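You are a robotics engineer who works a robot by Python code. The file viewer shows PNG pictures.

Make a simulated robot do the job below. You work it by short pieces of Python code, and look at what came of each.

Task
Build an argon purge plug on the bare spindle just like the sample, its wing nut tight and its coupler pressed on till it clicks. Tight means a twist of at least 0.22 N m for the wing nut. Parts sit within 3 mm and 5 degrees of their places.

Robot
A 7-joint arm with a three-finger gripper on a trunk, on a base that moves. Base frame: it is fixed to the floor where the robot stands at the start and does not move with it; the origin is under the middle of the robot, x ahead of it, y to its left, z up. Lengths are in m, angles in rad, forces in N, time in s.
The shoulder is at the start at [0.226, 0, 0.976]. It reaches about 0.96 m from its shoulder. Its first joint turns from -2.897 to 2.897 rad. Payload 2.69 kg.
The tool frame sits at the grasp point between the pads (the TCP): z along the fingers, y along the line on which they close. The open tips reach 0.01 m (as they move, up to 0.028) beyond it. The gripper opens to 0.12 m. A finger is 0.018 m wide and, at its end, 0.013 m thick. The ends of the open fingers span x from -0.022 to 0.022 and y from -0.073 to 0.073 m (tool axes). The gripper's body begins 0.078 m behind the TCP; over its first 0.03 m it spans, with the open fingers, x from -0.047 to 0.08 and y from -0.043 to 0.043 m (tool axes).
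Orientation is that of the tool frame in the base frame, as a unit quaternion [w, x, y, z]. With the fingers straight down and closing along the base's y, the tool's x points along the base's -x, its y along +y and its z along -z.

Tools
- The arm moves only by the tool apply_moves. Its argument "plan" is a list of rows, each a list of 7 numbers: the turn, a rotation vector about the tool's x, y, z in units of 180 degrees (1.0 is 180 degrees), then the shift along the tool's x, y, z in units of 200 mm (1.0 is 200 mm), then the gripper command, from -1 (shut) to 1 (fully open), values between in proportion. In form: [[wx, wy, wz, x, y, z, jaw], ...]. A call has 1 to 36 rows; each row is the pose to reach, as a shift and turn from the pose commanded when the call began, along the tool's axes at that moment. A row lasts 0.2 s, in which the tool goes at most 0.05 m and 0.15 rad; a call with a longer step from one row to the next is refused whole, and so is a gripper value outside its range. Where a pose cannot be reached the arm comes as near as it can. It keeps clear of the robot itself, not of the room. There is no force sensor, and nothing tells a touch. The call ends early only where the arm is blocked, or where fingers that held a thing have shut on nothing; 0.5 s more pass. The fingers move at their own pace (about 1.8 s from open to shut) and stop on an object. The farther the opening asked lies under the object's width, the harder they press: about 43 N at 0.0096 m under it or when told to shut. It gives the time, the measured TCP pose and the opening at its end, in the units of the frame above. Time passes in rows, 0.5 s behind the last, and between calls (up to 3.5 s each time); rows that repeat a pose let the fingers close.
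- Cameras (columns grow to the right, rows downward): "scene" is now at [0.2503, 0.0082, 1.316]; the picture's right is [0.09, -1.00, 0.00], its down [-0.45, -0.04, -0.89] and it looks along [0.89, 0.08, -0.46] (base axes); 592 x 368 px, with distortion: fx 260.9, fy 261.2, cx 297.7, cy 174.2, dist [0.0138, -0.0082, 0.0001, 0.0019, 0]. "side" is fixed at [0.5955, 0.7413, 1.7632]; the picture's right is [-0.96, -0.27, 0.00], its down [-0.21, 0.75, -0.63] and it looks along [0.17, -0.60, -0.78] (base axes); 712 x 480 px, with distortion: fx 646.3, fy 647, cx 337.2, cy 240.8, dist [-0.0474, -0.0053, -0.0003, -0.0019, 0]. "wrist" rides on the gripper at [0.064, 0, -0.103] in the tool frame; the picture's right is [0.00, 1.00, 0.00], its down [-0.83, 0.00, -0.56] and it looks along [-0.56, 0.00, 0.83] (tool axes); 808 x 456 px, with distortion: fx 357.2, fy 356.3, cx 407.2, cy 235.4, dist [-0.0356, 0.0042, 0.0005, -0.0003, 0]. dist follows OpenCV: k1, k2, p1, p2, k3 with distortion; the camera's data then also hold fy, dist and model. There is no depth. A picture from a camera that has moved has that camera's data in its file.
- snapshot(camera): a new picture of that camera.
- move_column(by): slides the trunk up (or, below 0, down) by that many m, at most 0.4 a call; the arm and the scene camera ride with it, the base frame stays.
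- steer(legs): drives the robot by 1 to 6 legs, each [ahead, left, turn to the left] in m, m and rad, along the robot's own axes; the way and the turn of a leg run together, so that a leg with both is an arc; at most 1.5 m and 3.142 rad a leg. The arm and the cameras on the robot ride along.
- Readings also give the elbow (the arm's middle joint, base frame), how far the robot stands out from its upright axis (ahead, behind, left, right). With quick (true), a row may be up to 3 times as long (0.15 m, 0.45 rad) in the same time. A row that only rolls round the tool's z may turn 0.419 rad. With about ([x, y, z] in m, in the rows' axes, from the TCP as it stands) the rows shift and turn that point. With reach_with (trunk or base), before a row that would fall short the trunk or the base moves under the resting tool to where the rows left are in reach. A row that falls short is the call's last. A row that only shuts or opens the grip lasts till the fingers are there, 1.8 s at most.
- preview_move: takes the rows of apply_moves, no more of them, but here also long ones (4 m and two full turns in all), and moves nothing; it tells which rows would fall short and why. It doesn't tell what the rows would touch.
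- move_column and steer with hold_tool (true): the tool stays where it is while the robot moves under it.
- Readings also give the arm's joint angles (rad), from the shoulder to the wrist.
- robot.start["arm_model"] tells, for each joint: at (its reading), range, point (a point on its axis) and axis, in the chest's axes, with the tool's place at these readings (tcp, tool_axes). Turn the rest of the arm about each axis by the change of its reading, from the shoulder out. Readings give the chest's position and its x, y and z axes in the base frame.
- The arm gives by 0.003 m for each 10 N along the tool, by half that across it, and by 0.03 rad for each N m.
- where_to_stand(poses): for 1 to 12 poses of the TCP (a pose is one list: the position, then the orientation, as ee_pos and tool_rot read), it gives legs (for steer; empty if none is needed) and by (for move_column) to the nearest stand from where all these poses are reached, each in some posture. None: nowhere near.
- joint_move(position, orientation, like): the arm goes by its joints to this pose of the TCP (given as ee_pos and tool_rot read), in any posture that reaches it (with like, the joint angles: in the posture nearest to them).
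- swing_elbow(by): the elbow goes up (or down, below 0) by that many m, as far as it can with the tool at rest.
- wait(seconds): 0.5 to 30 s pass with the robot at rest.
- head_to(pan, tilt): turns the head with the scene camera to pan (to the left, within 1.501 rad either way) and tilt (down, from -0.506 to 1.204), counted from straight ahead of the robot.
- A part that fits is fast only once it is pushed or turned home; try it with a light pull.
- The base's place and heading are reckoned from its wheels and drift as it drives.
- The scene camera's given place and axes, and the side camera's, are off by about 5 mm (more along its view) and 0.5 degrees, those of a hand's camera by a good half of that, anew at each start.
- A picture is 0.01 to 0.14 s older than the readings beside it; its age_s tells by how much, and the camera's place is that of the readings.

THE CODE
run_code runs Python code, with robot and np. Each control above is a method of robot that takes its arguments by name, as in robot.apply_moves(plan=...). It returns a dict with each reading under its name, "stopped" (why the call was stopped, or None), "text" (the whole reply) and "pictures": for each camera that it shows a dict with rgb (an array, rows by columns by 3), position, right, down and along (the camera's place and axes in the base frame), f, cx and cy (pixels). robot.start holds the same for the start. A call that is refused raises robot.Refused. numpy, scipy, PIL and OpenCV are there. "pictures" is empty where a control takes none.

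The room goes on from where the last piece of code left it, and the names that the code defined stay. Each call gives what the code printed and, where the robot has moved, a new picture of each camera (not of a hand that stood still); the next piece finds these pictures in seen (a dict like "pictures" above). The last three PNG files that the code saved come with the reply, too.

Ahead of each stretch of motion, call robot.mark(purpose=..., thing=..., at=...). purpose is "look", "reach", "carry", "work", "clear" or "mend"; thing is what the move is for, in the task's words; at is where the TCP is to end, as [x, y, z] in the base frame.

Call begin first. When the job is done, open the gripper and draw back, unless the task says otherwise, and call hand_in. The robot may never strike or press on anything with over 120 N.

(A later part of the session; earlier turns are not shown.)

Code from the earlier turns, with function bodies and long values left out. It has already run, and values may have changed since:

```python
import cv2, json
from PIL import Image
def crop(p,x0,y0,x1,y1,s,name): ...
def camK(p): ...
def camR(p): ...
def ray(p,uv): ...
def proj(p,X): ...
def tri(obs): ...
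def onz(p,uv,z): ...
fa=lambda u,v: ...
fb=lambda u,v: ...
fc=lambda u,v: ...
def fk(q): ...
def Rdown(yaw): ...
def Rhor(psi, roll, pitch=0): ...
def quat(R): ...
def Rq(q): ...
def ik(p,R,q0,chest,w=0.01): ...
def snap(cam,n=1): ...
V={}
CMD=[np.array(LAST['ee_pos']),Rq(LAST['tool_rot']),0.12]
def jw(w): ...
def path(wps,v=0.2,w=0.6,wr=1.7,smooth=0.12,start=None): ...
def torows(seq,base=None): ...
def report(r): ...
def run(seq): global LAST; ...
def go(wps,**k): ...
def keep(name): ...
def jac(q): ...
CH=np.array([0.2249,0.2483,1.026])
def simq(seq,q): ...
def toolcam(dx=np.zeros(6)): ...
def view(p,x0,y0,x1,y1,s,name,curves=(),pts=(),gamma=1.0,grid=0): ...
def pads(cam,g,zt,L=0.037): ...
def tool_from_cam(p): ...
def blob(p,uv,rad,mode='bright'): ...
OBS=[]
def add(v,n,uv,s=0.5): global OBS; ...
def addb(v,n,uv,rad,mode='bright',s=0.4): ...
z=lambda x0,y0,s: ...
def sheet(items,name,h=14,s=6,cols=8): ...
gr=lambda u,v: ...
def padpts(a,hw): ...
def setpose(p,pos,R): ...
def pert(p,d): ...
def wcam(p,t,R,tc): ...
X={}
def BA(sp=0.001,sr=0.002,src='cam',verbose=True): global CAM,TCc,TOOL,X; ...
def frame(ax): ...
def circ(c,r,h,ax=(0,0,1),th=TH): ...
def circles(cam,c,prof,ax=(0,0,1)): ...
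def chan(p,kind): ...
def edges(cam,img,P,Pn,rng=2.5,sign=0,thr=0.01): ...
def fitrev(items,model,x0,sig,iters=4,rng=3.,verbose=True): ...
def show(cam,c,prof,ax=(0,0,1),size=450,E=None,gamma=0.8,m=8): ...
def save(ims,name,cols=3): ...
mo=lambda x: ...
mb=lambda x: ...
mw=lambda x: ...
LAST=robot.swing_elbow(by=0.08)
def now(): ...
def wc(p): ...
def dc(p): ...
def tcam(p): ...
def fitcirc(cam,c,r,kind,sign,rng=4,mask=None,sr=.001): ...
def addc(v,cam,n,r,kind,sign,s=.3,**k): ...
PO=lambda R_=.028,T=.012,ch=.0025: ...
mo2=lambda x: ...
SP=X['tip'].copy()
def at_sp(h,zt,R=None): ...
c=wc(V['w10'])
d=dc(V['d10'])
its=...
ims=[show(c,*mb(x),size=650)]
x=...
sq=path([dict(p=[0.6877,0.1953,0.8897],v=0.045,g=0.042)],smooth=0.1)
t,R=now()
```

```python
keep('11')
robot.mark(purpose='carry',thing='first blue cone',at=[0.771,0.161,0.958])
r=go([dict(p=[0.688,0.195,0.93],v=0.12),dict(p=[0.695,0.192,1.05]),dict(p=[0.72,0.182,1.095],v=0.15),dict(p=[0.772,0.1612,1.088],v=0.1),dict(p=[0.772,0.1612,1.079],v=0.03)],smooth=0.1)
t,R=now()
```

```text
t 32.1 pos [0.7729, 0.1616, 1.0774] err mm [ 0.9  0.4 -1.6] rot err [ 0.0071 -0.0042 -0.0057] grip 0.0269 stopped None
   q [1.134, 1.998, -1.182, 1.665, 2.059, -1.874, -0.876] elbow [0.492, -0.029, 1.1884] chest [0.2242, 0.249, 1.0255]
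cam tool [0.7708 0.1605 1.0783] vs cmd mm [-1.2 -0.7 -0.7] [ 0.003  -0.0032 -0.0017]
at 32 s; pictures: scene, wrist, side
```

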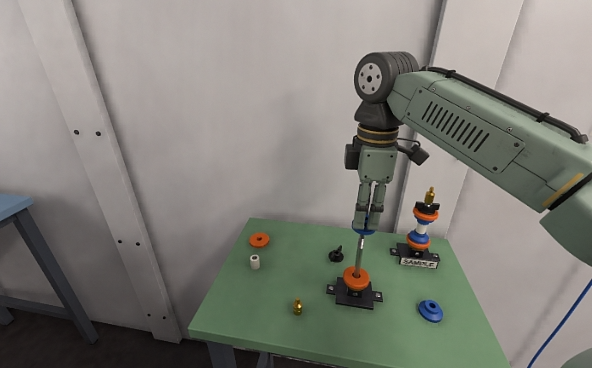

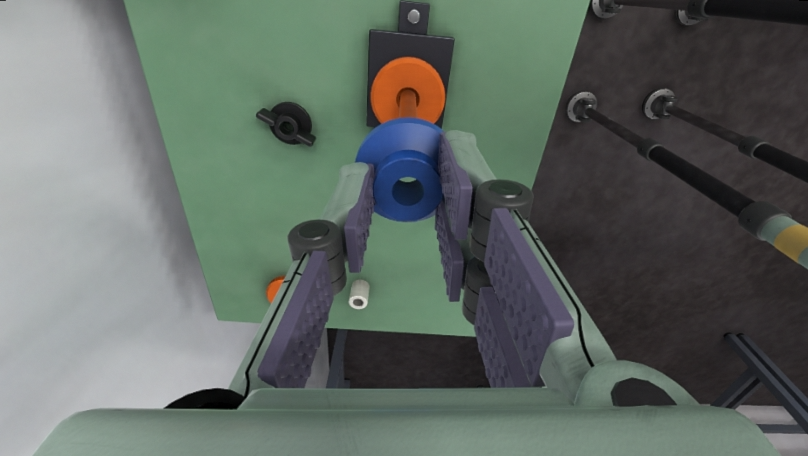

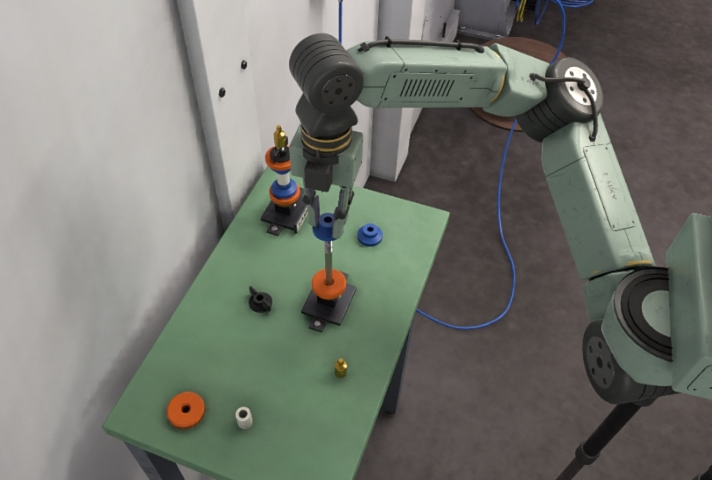

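```python
keep('12')
def track(ref,uv,cur,uv0,h=14):
    a=cv2.cvtColor(ref['rgb'],cv2.COLOR_RGB2GRAY).astype(np.float32);b=cv2.cvtColor(cur['rgb'],cv2.COLOR_RGB2GRAY).astype(np.float32)
    x,y=uv;T=a[y-h:y+h+1,x-h:x+h+1];W=np.array([[1,0,uv0[0]-h],[0,1,uv0[1]-h]],np.float32)
    cc,W=cv2.findTransformECC(T,b,W,cv2.MOTION_TRANSLATION,(3,100,1e-6),None,5)
    cc,W=cv2.findTransformECC(T,b,W,cv2.MOTION_AFFINE,(3,100,1e-6),None,3)
    return W@np.array([h,h,1.]),cc
FL={'fl1':(583,97),'fl2':(661,95)}
for n,uv in FL.items():
    X[n]=onz(CAM['w7'],uv,0.012);add('w7',n,uv,.2);print(n,X[n],proj(CAM['dm'],X[n]))
add('dm','fl1',(584,427),2);add('dm','fl2',(675,454),2)
def autofeat(v,names):
    c=wc(V[v])
    for n in names:
        uv=proj(c,X[n])[0];dep=(X[n]-c['position'])@c['along']
        if n in FL:
            q,cc=track(V['w7'],FL[n],V[v],uv)
            if cc>0.85:add(v,n,q,.25)
            else:print('lost',v,n,cc)
        elif n.startswith('sc'):addb(v,n,uv,0.0062*357/dep,s=.3)
        elif n=='nut':addc(v,c,n,.006,'lum',-1,rng=3)
        else:addc(v,c,n,.006,'Y',-1,rng=3)
for v in('w8','w9','w10','w11'):autofeat(v,['fl2']+(['fl1'] if v!='w9' else []))
autofeat('w9',['sc2','nut']);autofeat('w11',['sc1']);autofeat('w12',['fl1','fl2','sc2','nut','white'])
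BA(sp=.001,sr=.003)
sheet([o for o in OBS if o[0] in('w9','w10','w11','w12','w7')],'c.png')
PB=[(.0138,0),(.014,-.009),(.023,-.014),(.023,-.022),(.0062,0),(.0062,-.020)]
mb2=lambda x:(x[:3],PB[:5]+[(.0062,-x[5])],(x[3],x[4],1))
c=CAM['w12'];t,R=TOOL['w12'];d=dc(V['d12'])
its=[(c,'BR',1,[3],'all',lambda e:(e[:,1]<150)&(e[:,0]<438)),(c,'Y',-1,[1],'all',lambda e:e[:,1]<162),(c,'Y',-1,[0],'all',lambda e:e[:,1]>208),(c,'Y',-1,[4],'all',lambda e:e[:,1]>185),(c,'Y',1,[4],'all',lambda e:e[:,1]<179),(c,'Y',1,[5],'all',lambda e:e[:,1]>180),(d,'Y',-1,[4],'all')]
x,E=fitrev(its,mb2,[*(t+R@[0,0.0005,0.0205]),0,0,.02],[.002,.002,.001,.015,.015,.002],rng=2.5)
print('in tool',R.T@(x[:3]-t),'tool',t,'delta',X['tip']-x[:3])
save([show(c,*mb2(x),size=650),show(d,*mb2(x),size=650)],'a.png',2)
```

```text
fl1 [0.2073 0.3964 0.012 ] [[530.6732 625.7022]]
fl2 [-0.0439  0.385   0.012 ] [[636.4047 649.4918]]
w9 nut [-0.6 -0.3  0. ] 6.07
w12 nut [-1.5 -0.2  0. ] 6.19
w12 white [-1.1  0.2  0. ] 6.08
cost 485.45318886466544 193
blueL [0.6874 0.194  0.8694] [0.5 0.6 1.3]
blueR [0.7387 0.0059 0.8694] [0.6 0.6 1.3]
coupler [0.7162 0.2848 0.8872] [0.6 0.8 1.4]
fl1 [0.2697 0.3635 0.1413] [13.4  7.  27.5]
fl2 [0.05   0.3534 0.1444] [18.   6.2 25. ]
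flange [0.7712 0.1611 0.8935] [0.5 0.5 1.4]
nut [0.8808 0.1959 0.8639] [0.7 0.7 1.6]
or1 [0.9165 0.3116 0.8592] [0.8 0.8 1.5]
or1b [0.8982 0.3036 0.8594] [0.7 0.9 1.8]
or2 [0.9222 0.4111 0.8592] [0.8 1.2 1.4]
samp_top [ 0.9062 -0.0125  1.0572] [0.9 0.7 1.2]
sc1 [0.7759 0.2129 0.8551] [0.5 0.6 1.3]
sc2 [0.7662 0.1089 0.855 ] [0.5 0.5 1.3]
sc3 [0.9112 0.0397 0.8551] [0.9 0.7 1.3]
sc4 [ 0.9014 -0.0648  0.8552] [1.  0.8 1.3]
tip [0.7711 0.1611 1.0304] [0.5 0.5 1.1]
white [0.8311 0.402  0.8773] [0.6 1.  1.3]
dm [-0.0085 -0.0024  0.0042  0.0057 -0.0055  0.0029]
s0 [-0.0015 -0.0004 -0.0002 -0.0017 -0.0009 -0.0012]
s2 [ 0.0007 -0.0002 -0.0004  0.0006  0.0004  0.    ]
w1 [ 0.0006 -0.0011 -0.0006  0.0011  0.0002 -0.0031]
w10 [-0.0007  0.0009 -0.0012  0.0006  0.0005  0.0005]
w11 [-0.     -0.0002 -0.0002  0.0027  0.0021 -0.0013]
w12 [ 0.0009  0.0005 -0.0003 -0.0017 -0.0014  0.0001]
w2 [-0.      0.0003  0.0001 -0.0024  0.0005 -0.0021]
w3 [-0.0014  0.0001  0.      0.0001  0.001   0.0002]
w5 [-0.0002  0.0002  0.0004  0.      0.001   0.0004]
w7 [-0.0003  0.0003  0.0009 -0.004  -0.0006  0.0009]
w8 [ 0.0007 -0.0005 -0.      0.0013  0.0002 -0.0015]
w9 [ 0.0003 -0.0003  0.0009  0.0022  0.0032 -0.0003]
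he [ 0.0019  0.0001 -0.0023 -0.0038 -0.0085  0.0007] [0.0004 0.0003 0.001  0.0013 0.0017 0.0015] sc [ 0.0043 -0.0022 -0.0041 -0.0002  0.0006 -0.0039]
pads 0.00880118901547112 [[ 0.0599  0.0618  0.0101 -0.0359 -0.    ]
 [ 0.0366  0.0385  0.0248 -0.0211 -0.    ]]
res dm nut [0.97 0.32]
res s2 tip [ 0.12 -0.98]
res dm fl1 [-63.33 165.54]
res dm fl2 [-56.15 159.99]
fit [ 771.21  159.95 1058.5    -7.11  -26.21   22.8 ] sd [0.04 0.07 0.13 5.33 4.31 0.25] med 0.33 340
in tool [0.001  0.0006 0.0195] tool [0.7718 0.161  1.078 ] delta [-0.0002  0.0011 -0.0281]
at 32 s; pictures: c.png, a.png
```

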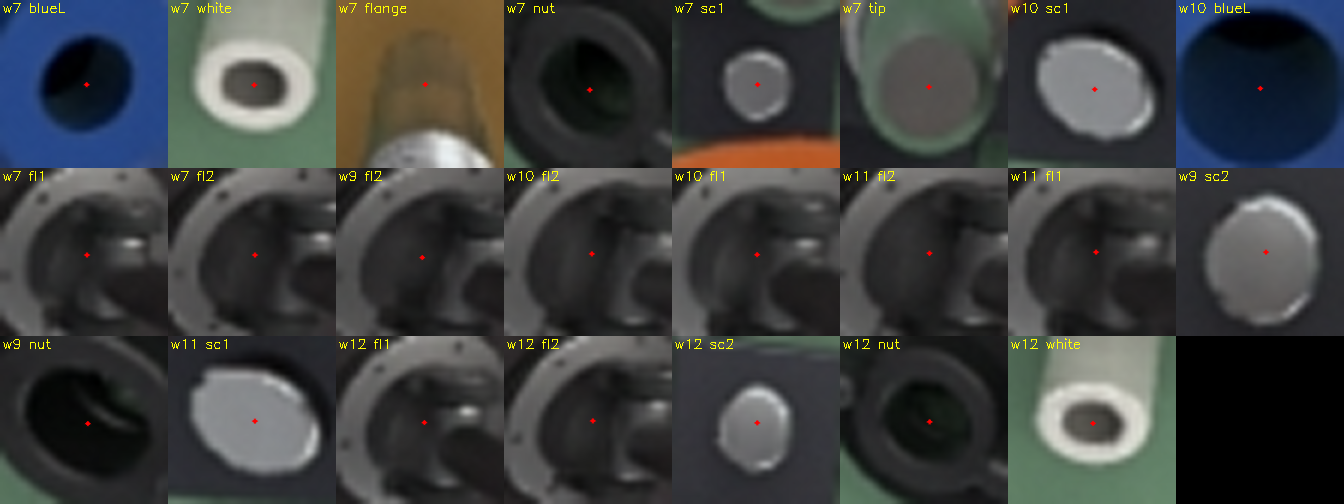

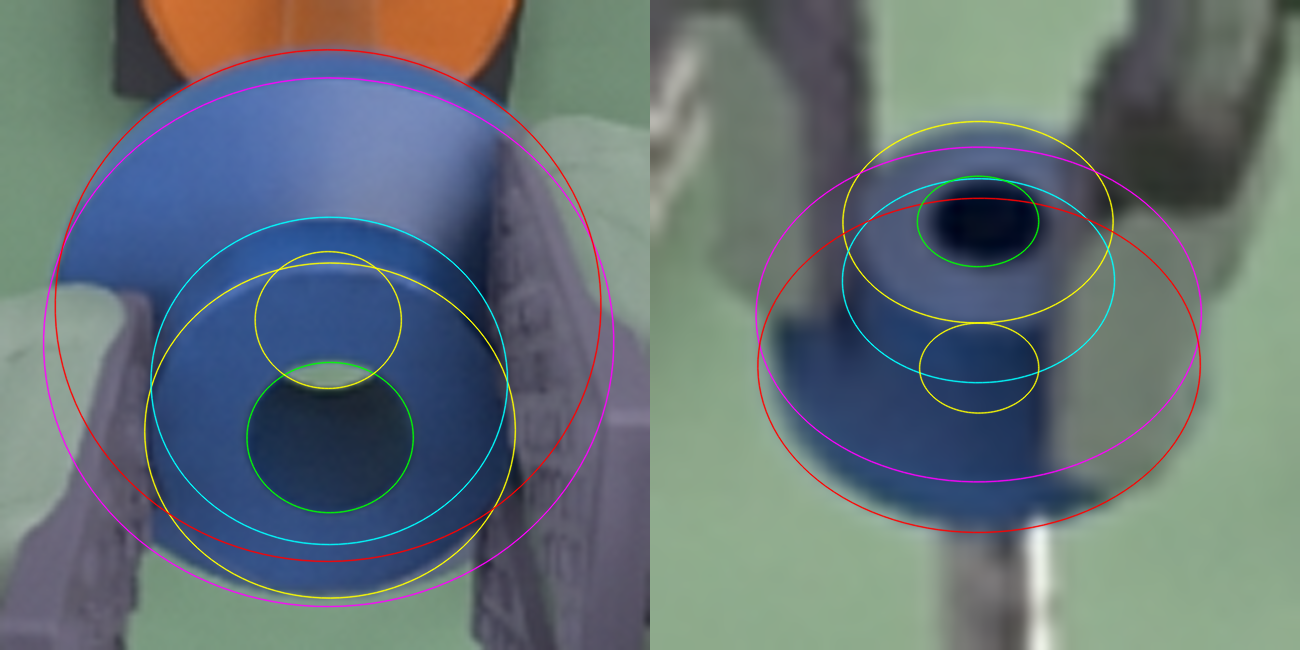

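```python
OBS=[o for o in OBS if not(o[0]=='dm' and o[1] in FL)]
BA(sp=.001,sr=.003);SP=X['tip'].copy()
def fitblue(k):
    c=CAM['w'+k];t,R=TOOL['w'+k];d=dc(V['d'+k])
    its=[(c,'BR',1,[3],'all',lambda e:(e[:,1]<150)&(e[:,0]<438)),(c,'Y',-1,[1],'all',lambda e:e[:,1]<162),(c,'Y',-1,[0],'all',lambda e:e[:,1]>208),(c,'Y',-1,[4],'all',lambda e:e[:,1]>185),(c,'Y',1,[4],'all',lambda e:e[:,1]<179),(c,'Y',1,[5],'all',lambda e:e[:,1]>180),(d,'Y',-1,[4],'all')]
    x,E=fitrev(its,mb2,[*(t+R@[0,0.0005,0.0205]),0,0,.022],[.002,.002,.001,.015,.015,.0005],rng=2.5)
    print('in tool',R.T@(x[:3]-t),'tool',t,'delta',X['tip']-x[:3]);return x
x=fitblue('12')
```

```text
cost 36.76495849379309 189
blueL [0.6875 0.194  0.8698] [0.5 0.6 1.3]
blueR [0.7388 0.0058 0.8699] [0.6 0.6 1.3]
coupler [0.7162 0.2846 0.8873] [0.6 0.8 1.4]
fl1 [0.2093 0.3956 0.015 ] [13.5  7.  27.8]
fl2 [-0.0221  0.3784  0.0425] [17.7  6.2 24.6]
flange [0.7712 0.1609 0.8938] [0.5 0.5 1.4]
nut [0.8808 0.1957 0.864 ] [0.7 0.7 1.5]
or1 [0.9163 0.3115 0.859 ] [0.8 0.8 1.5]
or1b [0.898  0.3037 0.8594] [0.7 0.9 1.8]
or2 [0.9221 0.4111 0.8591] [0.8 1.2 1.4]
samp_top [ 0.9064 -0.0126  1.0573] [0.9 0.7 1.2]
sc1 [0.7759 0.2127 0.8554] [0.5 0.6 1.3]
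sc2 [0.7662 0.1087 0.8554] [0.5 0.5 1.3]
sc3 [0.9112 0.0395 0.8554] [0.9 0.7 1.3]
sc4 [ 0.9015 -0.0649  0.8555] [1.  0.8 1.3]
tip [0.7711 0.1608 1.0306] [0.5 0.5 1.1]
white [0.8313 0.4019 0.8772] [0.6 1.  1.3]
dm [-0.0039  0.0015  0.0024  0.0006 -0.0002  0.0031]
s0 [-0.0013 -0.0004  0.0001 -0.0018 -0.0007 -0.0011]
s2 [ 0.0007 -0.0002 -0.0004  0.0006  0.0004  0.    ]
w1 [ 0.0008 -0.0011 -0.0003  0.0013 -0.0006 -0.0025]
w10 [-0.0005  0.0012 -0.0012 -0.0012  0.0008 -0.0001]
w11 [-0.0001 -0.0001 -0.0001  0.0007  0.0009 -0.0019]
w12 [ 0.0011  0.0004 -0.0001 -0.0013 -0.      0.0006]
w2 [ 0.0001  0.0001  0.0002 -0.0019 -0.0003 -0.0013]
w3 [-0.0016  0.      0.      0.0001  0.0011  0.0001]
w5 [-0.0004  0.0005  0.0002 -0.0001  0.0014 -0.    ]
w7 [-0.0002 -0.      0.0008 -0.0011  0.0005 -0.0006]
w8 [ 0.0007 -0.0006 -0.0001  0.0017  0.0001 -0.0008]
w9 [-0.0001 -0.0002  0.0006  0.0006 -0.0008  0.0001]
he [ 0.0018  0.0003 -0.0024 -0.003  -0.0075  0.0013] [0.0004 0.0003 0.001  0.0013 0.0016 0.0015] sc [ 0.0048 -0.0024 -0.0036 -0.0005  0.0014 -0.0035]
pads 0.008793742816963069 [[ 0.0599  0.0618  0.0101 -0.0359 -0.    ]
 [ 0.0366  0.0385  0.0249 -0.0211  0.    ]]
res dm nut [0.84 0.25]
res s2 tip [ 0.2  -0.91]
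fit [ 771.41  159.99 1058.44   -3.62  -21.91   22.6 ] sd [0.04 0.07 0.12 4.93 4.32 0.25] med 0.33 342
in tool [0.0009 0.0006 0.0198] tool [0.772  0.1609 1.0782] delta [-0.0004  0.0008 -0.0278]
at 32 s; pictures: none, as the robot has not moved
```

```python
pp=CMD[0]+[-0.0004,0.0006,0]
r=go([dict(p=[*pp[:2],1.075],v=0.02),dict(p=[*pp[:2],1.053],v=0.025)],smooth=0.08)
t,R=now()
```

```text
t 34.1 pos [0.7694, 0.163, 1.0527] err mm [-2.2  1.2 -0.3] rot err [ 0.0042 -0.0042 -0.0057] grip 0.0269 stopped None
   q [1.15, 1.97, -1.21, 1.719, 2.039, -1.833, -0.862] elbow [0.4847, -0.0359, 1.1774] chest [0.2249, 0.2484, 1.0264]
cam tool [0.771  0.1617 1.0523] vs cmd mm [-0.6 -0.1 -0.7] [ 0.001  -0.0037 -0.0003]
at 34 s; pictures: scene, wrist, side
```

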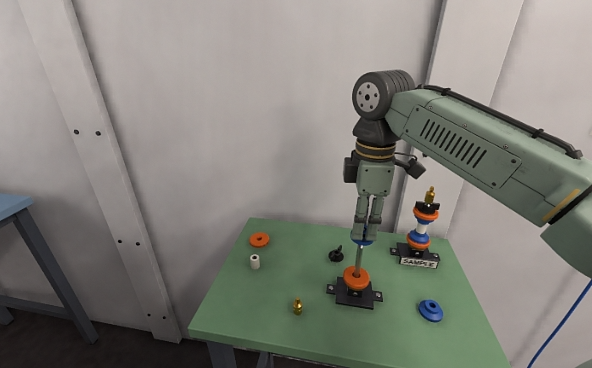

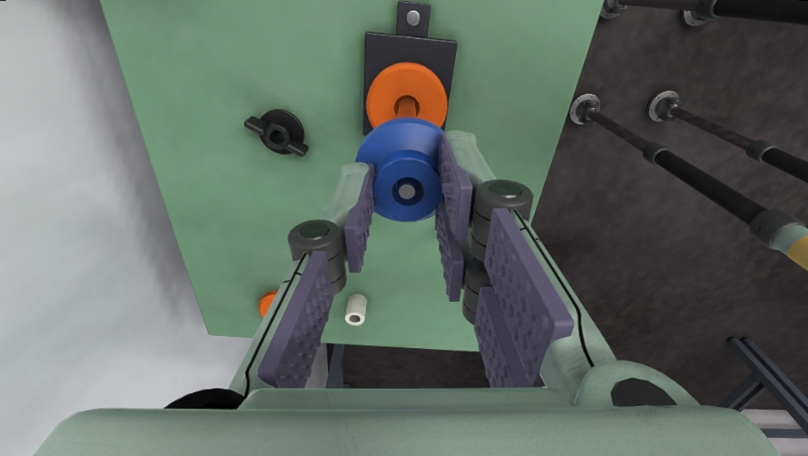

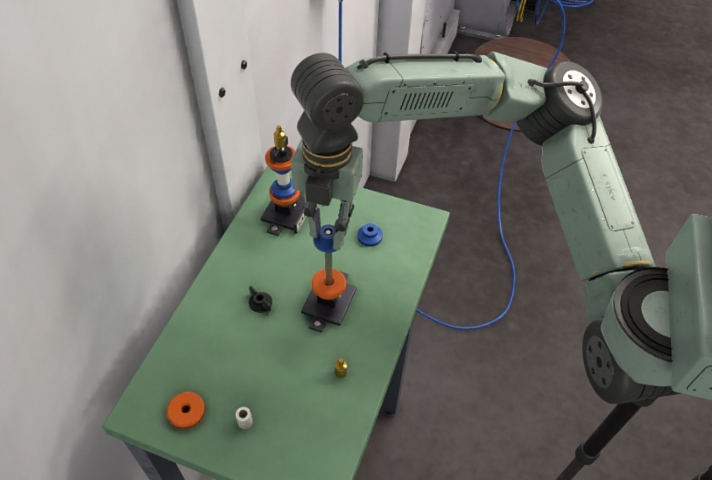

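```python
keep('13');autofeat('w13',['fl1','fl2','sc2','nut','white'])
addb('w13','tip',(406.5,191.5),11,s=.3)
BA(sp=.001,sr=.003,verbose=False);t,R=TOOL['w13'];print(t,'hole',t+R@[0.0009,0.0006,0.0198],X['tip'])
def segd(P,a,b):
    u=np.clip((P-a)@(b-a)/((b-a)@(b-a)),0,1);return np.linalg.norm(P-a-u*(b-a))
def clear(seq,q=None,every=3):
    out=simq(seq,LAST['joint angles'] if q is None else q)
    for i,(q,e) in enumerate(out):
        if i%every and i!=len(out)-1:continue
        P=fk(q)[2]+CH
        dd=[min(segd(np.r_[X[n][:2],zz],P[a],P[b]) for a,b in((1,3),(3,4),(4,5),(5,6)) for zz in np.linspace(.86,X[n][2],8)) for n in('tip','samp_top')]
        print(i,seq[i][0].round(3),q.round(2),'e',round(e,4),'elbow',P[3].round(2),'wrist',P[5].round(2),np.round(dd,3))
    return out[-1][0]
clear(path([dict(p=[.7716,.162,.958]),dict(p=[.775,.22,.985]),dict(p=[.828,.39,.97]),dict(p=[.8313,.402,.89])]))
view(V['w13'],380,165,435,220,12,'a.png',grid=5,gamma=.7)
```

```text
w13 nut [-0.   0.5  0. ] 6.0
w13 white [-0.1  0.5  0. ] 6.05
cost 37.50161425726931 201
[0.7712 0.1612 1.0518] hole [0.7707 0.1603 1.032 ] [0.771  0.1609 1.0308]
0 [0.772 0.162 1.05 ] [ 1.15  1.97 -1.22  1.72  2.03 -1.83 -0.87] e 0.0001 elbow [ 0.49 -0.04  1.18] wrist [0.77 0.16 1.29] [0.184 0.271]
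3 [0.772 0.171 0.97 ] [ 1.16  1.87 -1.32  1.86  1.94 -1.71 -0.81] e 0.0001 elbow [ 0.49 -0.05  1.14] wrist [0.77 0.17 1.21] [0.105 0.241]
6 [0.79  0.27  0.981] [ 0.93  1.93 -1.35  1.8   1.97 -1.69 -0.63] e 0.0001 elbow [0.55 0.   1.16] wrist [0.79 0.27 1.22] [0.16  0.295]
9 [0.823 0.373 0.968] [ 0.63  1.94 -1.45  1.64  1.95 -1.66 -0.52] e 0.0001 elbow [0.62 0.08 1.16] wrist [0.82 0.37 1.2 ] [0.166 0.297]
12 [0.831 0.402 0.893] [ 0.55  1.85 -1.57  1.66  1.85 -1.55 -0.47] e 0.0001 elbow [0.64 0.1  1.13] wrist [0.83 0.4  1.13] [0.117 0.28 ]
13 [0.831 0.402 0.89 ] [ 0.55  1.85 -1.57  1.66  1.85 -1.55 -0.47] e 0.0001 elbow [0.64 0.1  1.12] wrist [0.83 0.4  1.13] [0.115 0.28 ]
at 34 s; pictures: a.png
```

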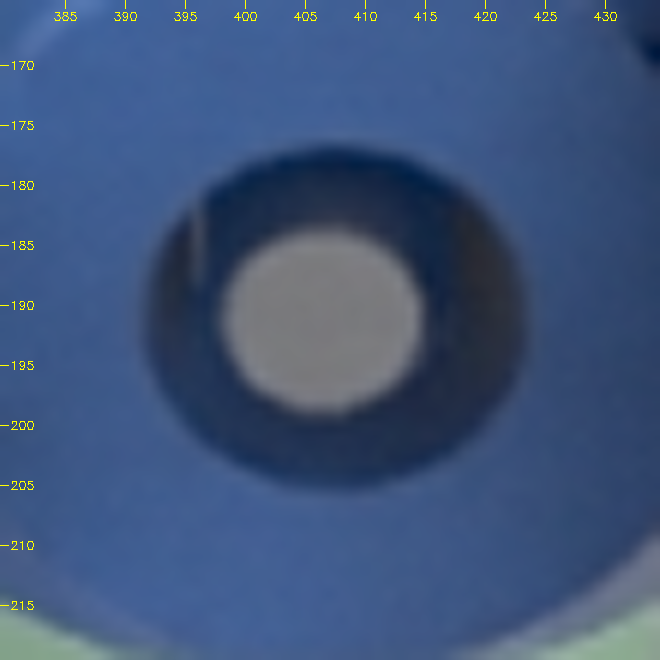

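```python
pp=CMD[0]+[0.0003,0.0003,0]
r=go([dict(p=[*pp[:2],1.04],v=0.04),dict(p=[*pp[:2],0.958],v=0.06)],smooth=0.1)
t,R=now()
if abs(t[2]-0.958)<0.0025 and not r['stopped']:
    robot.mark(purpose='clear',thing='first blue cone',at=list(map(float,CMD[0])))
    run([(CMD[0],CMD[1],0.042)])
    V['w14']=snap('wrist')
    robot.mark(purpose='reach',thing='white spacer',at=[0.8313,0.402,0.890])
    r=go([dict(p=[.7725,.21,.985],v=0.12),dict(p=[.826,.385,.975]),dict(p=[.8313,.402,.945],v=0.15),dict(p=[.8313,.402,.918],v=0.08)],smooth=0.1)
    t,R=now()
    Image.fromarray(V['w14']['rgb']).save('a.png')
```

```text
t 36.6 pos [0.7718, 0.1635, 0.9579] err mm [-0.1  1.4 -0.1] rot err [ 0.0042 -0.0042 -0.0057] grip 0.0269 stopped None
   q [1.176, 1.854, -1.337, 1.874, 1.913, -1.696, -0.815] elbow [0.4867, -0.0573, 1.1358] chest [0.2249, 0.2484, 1.0265]
cam tool [0.7721 0.1623 0.9566] vs cmd mm [ 0.2  0.2 -1.4] [ 0.0013 -0.003  -0.0004]
t 37.4 pos [0.7718, 0.1635, 0.9579] err mm [-0.1  1.4 -0.1] rot err [ 0.0042 -0.0042 -0.0057] grip 0.0417 stopped None
   q [1.176, 1.854, -1.337, 1.874, 1.913, -1.696, -0.815] elbow [0.4891, -0.0553, 1.1352] chest [0.2249, 0.2484, 1.0265]
t 40.1 pos [0.8314, 0.4038, 0.9167] err mm [ 0.1  1.8 -1.3] rot err [ 0.0042 -0.0042 -0.0057] grip 0.0417 stopped None
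   q [0.55, 1.878, -1.532, 1.637, 1.88, -1.583, -0.473] elbow [0.6358, 0.097, 1.1368] chest [0.2248, 0.2484, 1.0265]
cam tool [0.8315 0.4022 0.918 ] vs cmd mm [0.2 0.2 0. ] [ 0.0019 -0.0028  0.0005]
at 40 s; pictures: scene, wrist, side, a.png
```

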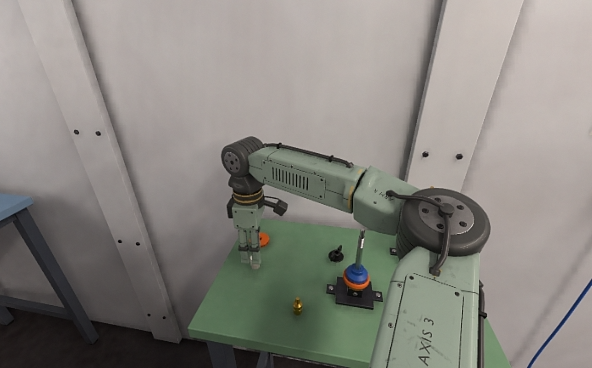

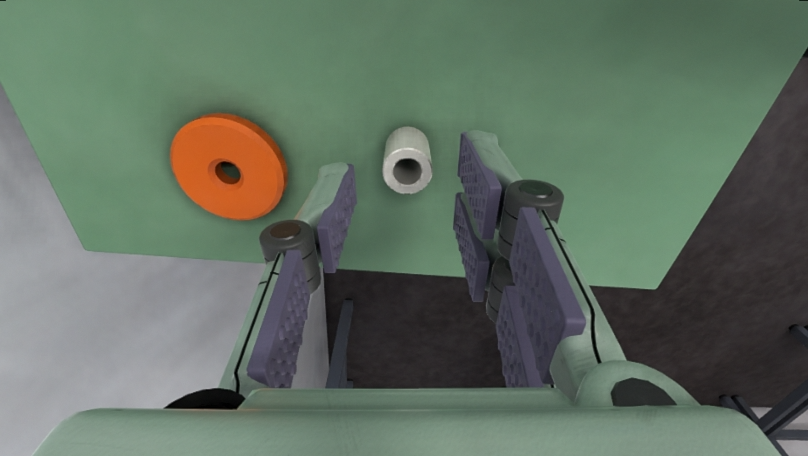

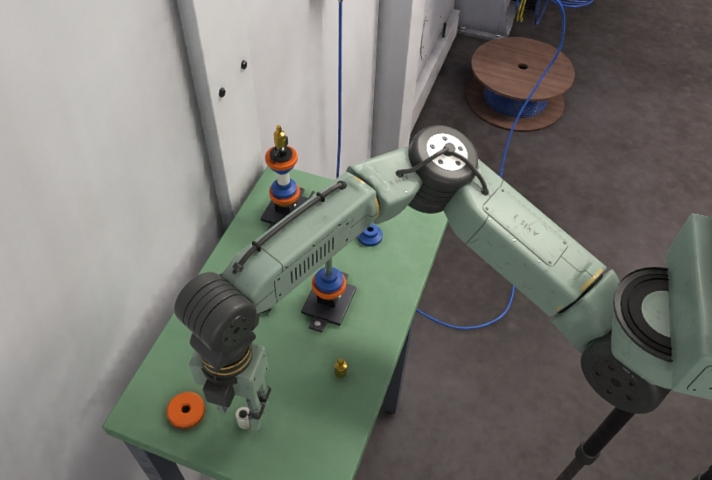

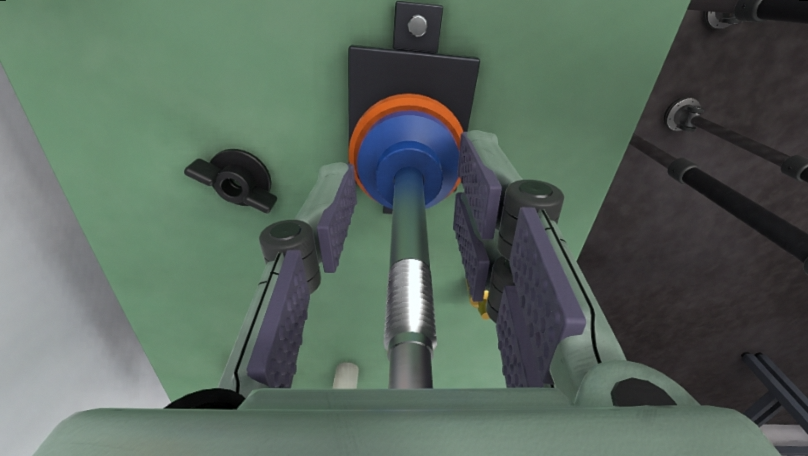

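```python
keep('15')
c=wc(V['w15']);t,R=tool_from_cam(V['w15'])
cw,rr=fitcirc(c,X['white'],.0062,'Y',-1);add('w15','white',proj(c,cw)[0],.3);dl=cw-t;print(cw,rr,dl)
x,E=fitrev([(c,'RG',1,[0,1,2,3],'sil')],mo2,[*X['or2'][:2],.8598,0,0,.028,.012],[.003,.003,.00001,.0001,.0001,.001,.0001]);add('w15','or2',proj(c,x[:3])[0],.3)
assert np.abs(dl[:2]).max()<0.003
sq=path([dict(p=[*(CMD[0]+dl)[:2],0.888],v=0.05,g=0.036)],smooth=0.1)
sq.append((sq[-1][0],sq[-1][1],0.014))
r=run(sq);t,R=now()
V['w16']=snap('wrist');Image.fromarray(V['w16']['rgb']).save('a.png')
if 0.018<r['grip_width']<0.023:
    robot.mark(purpose='carry',thing='white spacer',at=[0.771,0.161,0.968])
    r=go([dict(p=[0.830,0.398,0.93],v=0.12),dict(p=[0.79,0.24,1.085]),dict(p=[0.7719,0.1614,1.088],v=0.13),dict(p=[0.7719,0.1614,1.077],v=0.03)],smooth=0.1)
    t,R=now()
```

```text
[0.8311 0.4022 0.8773] 0.006340960423942236 [-0.0004  0.     -0.0407]
fit [922.11 411.55 859.8   -0.    -0.    28.13  12.02] sd [0.05 0.05 0.01 0.1  0.1  0.03 0.1 ] med 0.16 131
t 42.4 pos [0.8311, 0.4032, 0.8871] err mm [ 0.2  1.2 -0.9] rot err [ 0.0057 -0.0028 -0.0042] grip 0.0204 stopped None
   q [0.553, 1.845, -1.573, 1.663, 1.843, -1.539, -0.461] elbow [0.6395, 0.0978, 1.1225] chest [0.2249, 0.2484, 1.0265]
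cam tool [0.8311 0.4026 0.8867] vs cmd mm [ 0.2  0.5 -1.3] [-0.0003 -0.0042  0.0003]
t 45.5 pos [0.7714, 0.1617, 1.0776] err mm [-0.5  0.3  0.6] rot err [ 0.0042 -0.0042 -0.0042] grip 0.0204 stopped None
   q [1.127, 1.984, -1.169, 1.663, 2.046, -1.89, -0.867] elbow [0.4916, -0.0319, 1.1826] chest [0.2249, 0.2483, 1.0261]
cam tool [0.7725 0.1602 1.0763] vs cmd mm [ 0.6 -1.2 -0.7] [-0.0002 -0.0023 -0.0007]
at 46 s; pictures: scene, wrist, side, a.png
```

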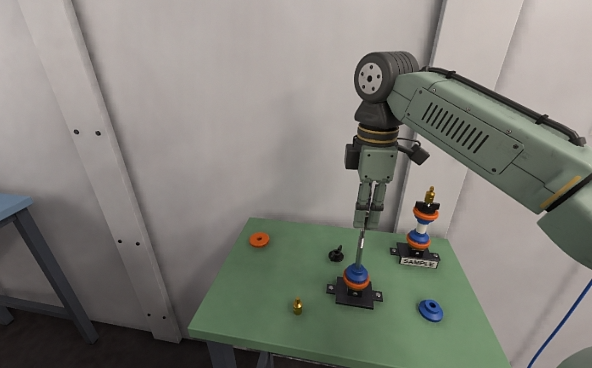

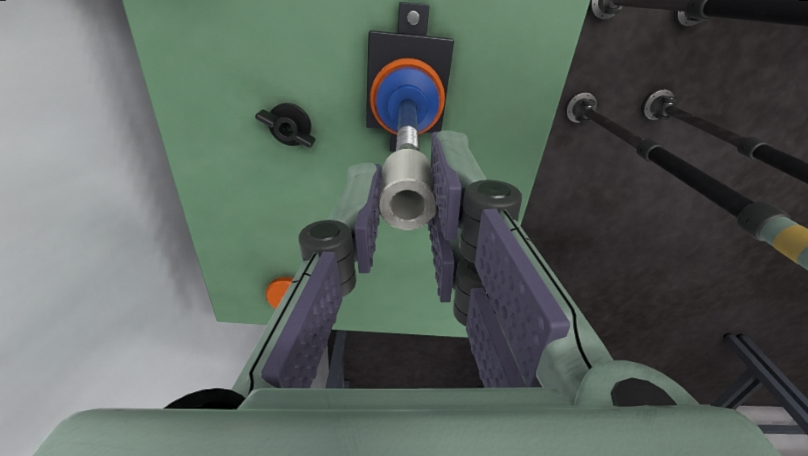

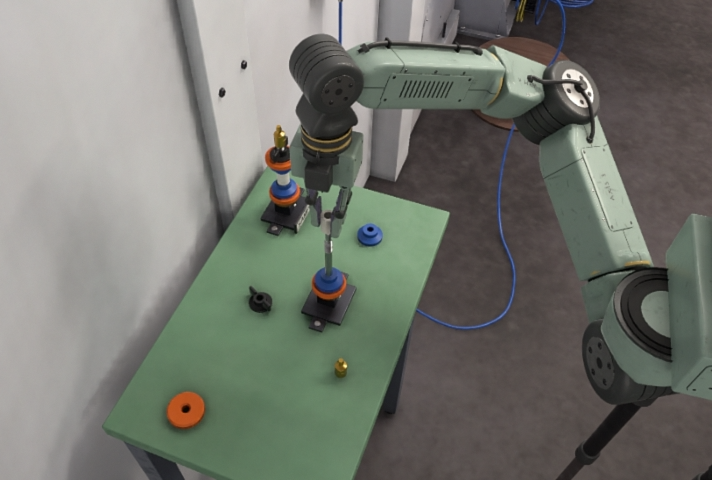

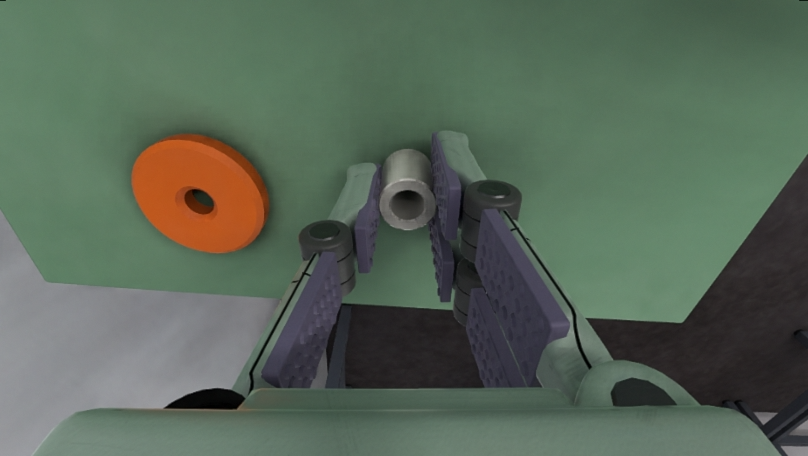

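```python
keep('17');autofeat('w17',['fl1','fl2','sc2','nut'])
BA(sp=.001,sr=.003,verbose=False);t,R=TOOL['w17'];c=CAM['w17'];d=dc(V['d17']);SP=X['tip'].copy()
mw2=lambda x:(x[:3],[(x[5],0),(x[5],-x[6]),(.0063,0)],(x[3],x[4],1))
c16=dict(c,rgb=V['w16']['rgb'])
x,E=fitrev([(c,'Y',1,[0],'all',lambda e:e[:,1]>215),(c16,'RG',1,[1],'all',lambda e:e[:,1]<165),(c,'Y',-1,[2],'all'),(d,'Y',-1,[2],'all')],mw2,[*(t+R@[0,0.0005,0.0095]),0,0,.011,.03],[.002,.002,.0008,.015,.015,.0003,.0007],rng=2.5)
print('in tool',R.T@(x[:3]-t),'tool',t,'delta',SP-x[:3],'bottom',SP-(x[:3]-.03*np.array([x[3],x[4],1])))
save([show(c,*mw2(x),size=650),show(d,*mw2(x),size=650)],'a.png',2)
c9=CAM['w9']
for zz in(0.987,0.99,1.01,1.012,1.015):print(zz,proj(c9,[SP[0],SP[1]-0.0055,zz]))
view(V['w9'],365,240,450,395,7,'b.png',grid=10)
view(V['w17'],380,100,440,170,12,'c.png',circles(c,[*SP[:2],0],[(.0055,.99),(.0055,1.012),(.0042,1.012)]),grid=10)
```

```text
w17 nut [ 0.6 -0.4  0. ] 6.04
cost 38.40639449156768 213
fit [ 771.49  159.53 1067.48   -2.75   -3.88   10.77   29.08] sd [0.04 0.07 0.12 3.72 8.24 0.08 0.74] med 0.34 323
in tool [0.0011 0.0005 0.0088] tool [0.772  0.1606 1.0763] delta [-0.0004  0.0014 -0.0367] bottom [-0.0005  0.0012 -0.0067]
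0.987 [[406.5289 255.9113]]
0.99 [[406.4958 262.9052]]
1.01 [[406.2191 320.8316]]
1.012 [[406.1846 327.9867]]
1.015 [[406.1298 339.308 ]]
at 46 s; pictures: a.png, b.png, c.png
```

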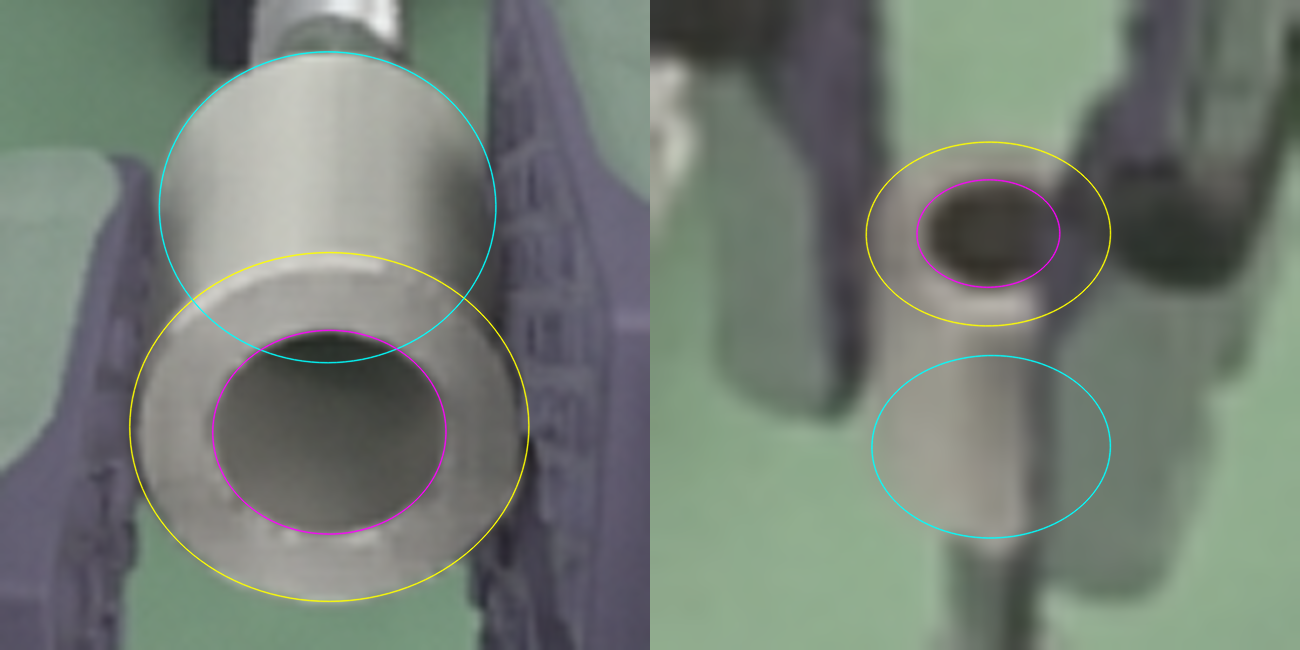

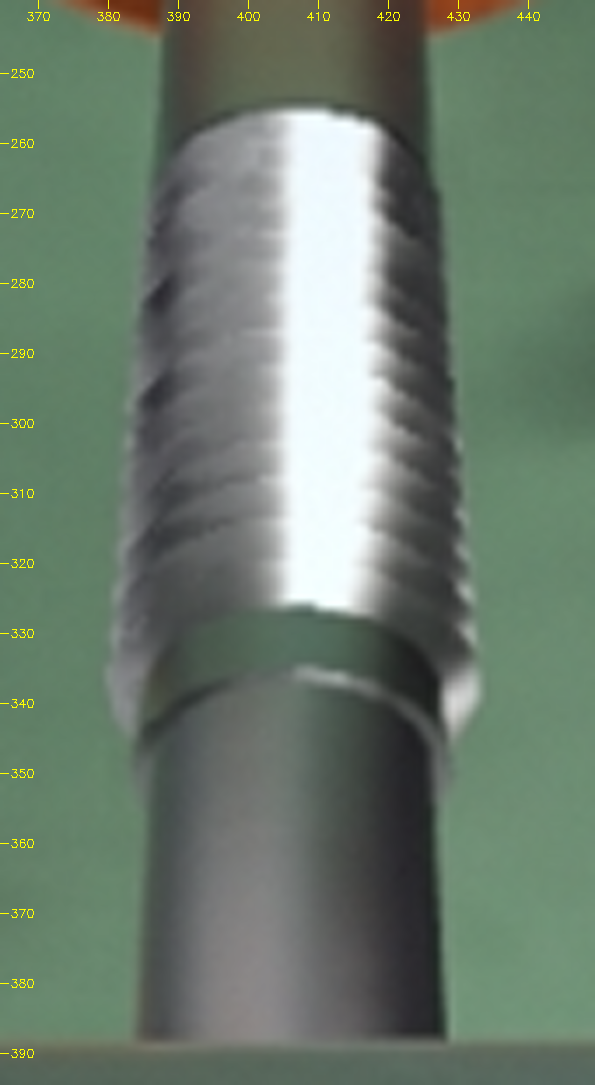

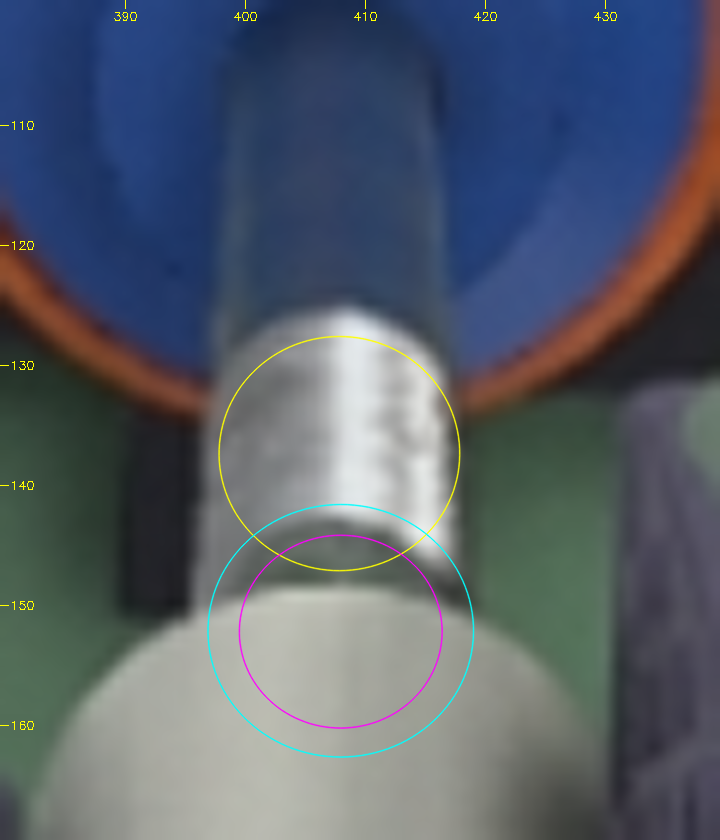

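```python
pp=CMD[0]+[-0.0002,0.0011,0]
r=go([dict(p=[*pp[:2],1.073],v=0.02),dict(p=[*pp[:2],1.040],v=0.028)],smooth=0.08)
t,R=now()
p=snap('wrist');view(p,370,140,445,240,8,'a.png',grid=10,gamma=.8)
```

```text
t 47.6 pos [0.7711, 0.1633, 1.04] err mm [-0.6  0.8  0. ] rot err [ 0.0057 -0.0028 -0.0042] grip 0.0204 stopped None
   q [1.145, 1.934, -1.21, 1.742, 2.007, -1.834, -0.843] elbow [0.4932, -0.0397, 1.1671] chest [0.2248, 0.2484, 1.0262]
cam tool [0.7706 0.1618 1.0393] vs cmd mm [-1.1 -0.7 -0.7] [ 0.0006 -0.0035  0.0008]
at 48 s; pictures: scene, wrist, side, a.png
```

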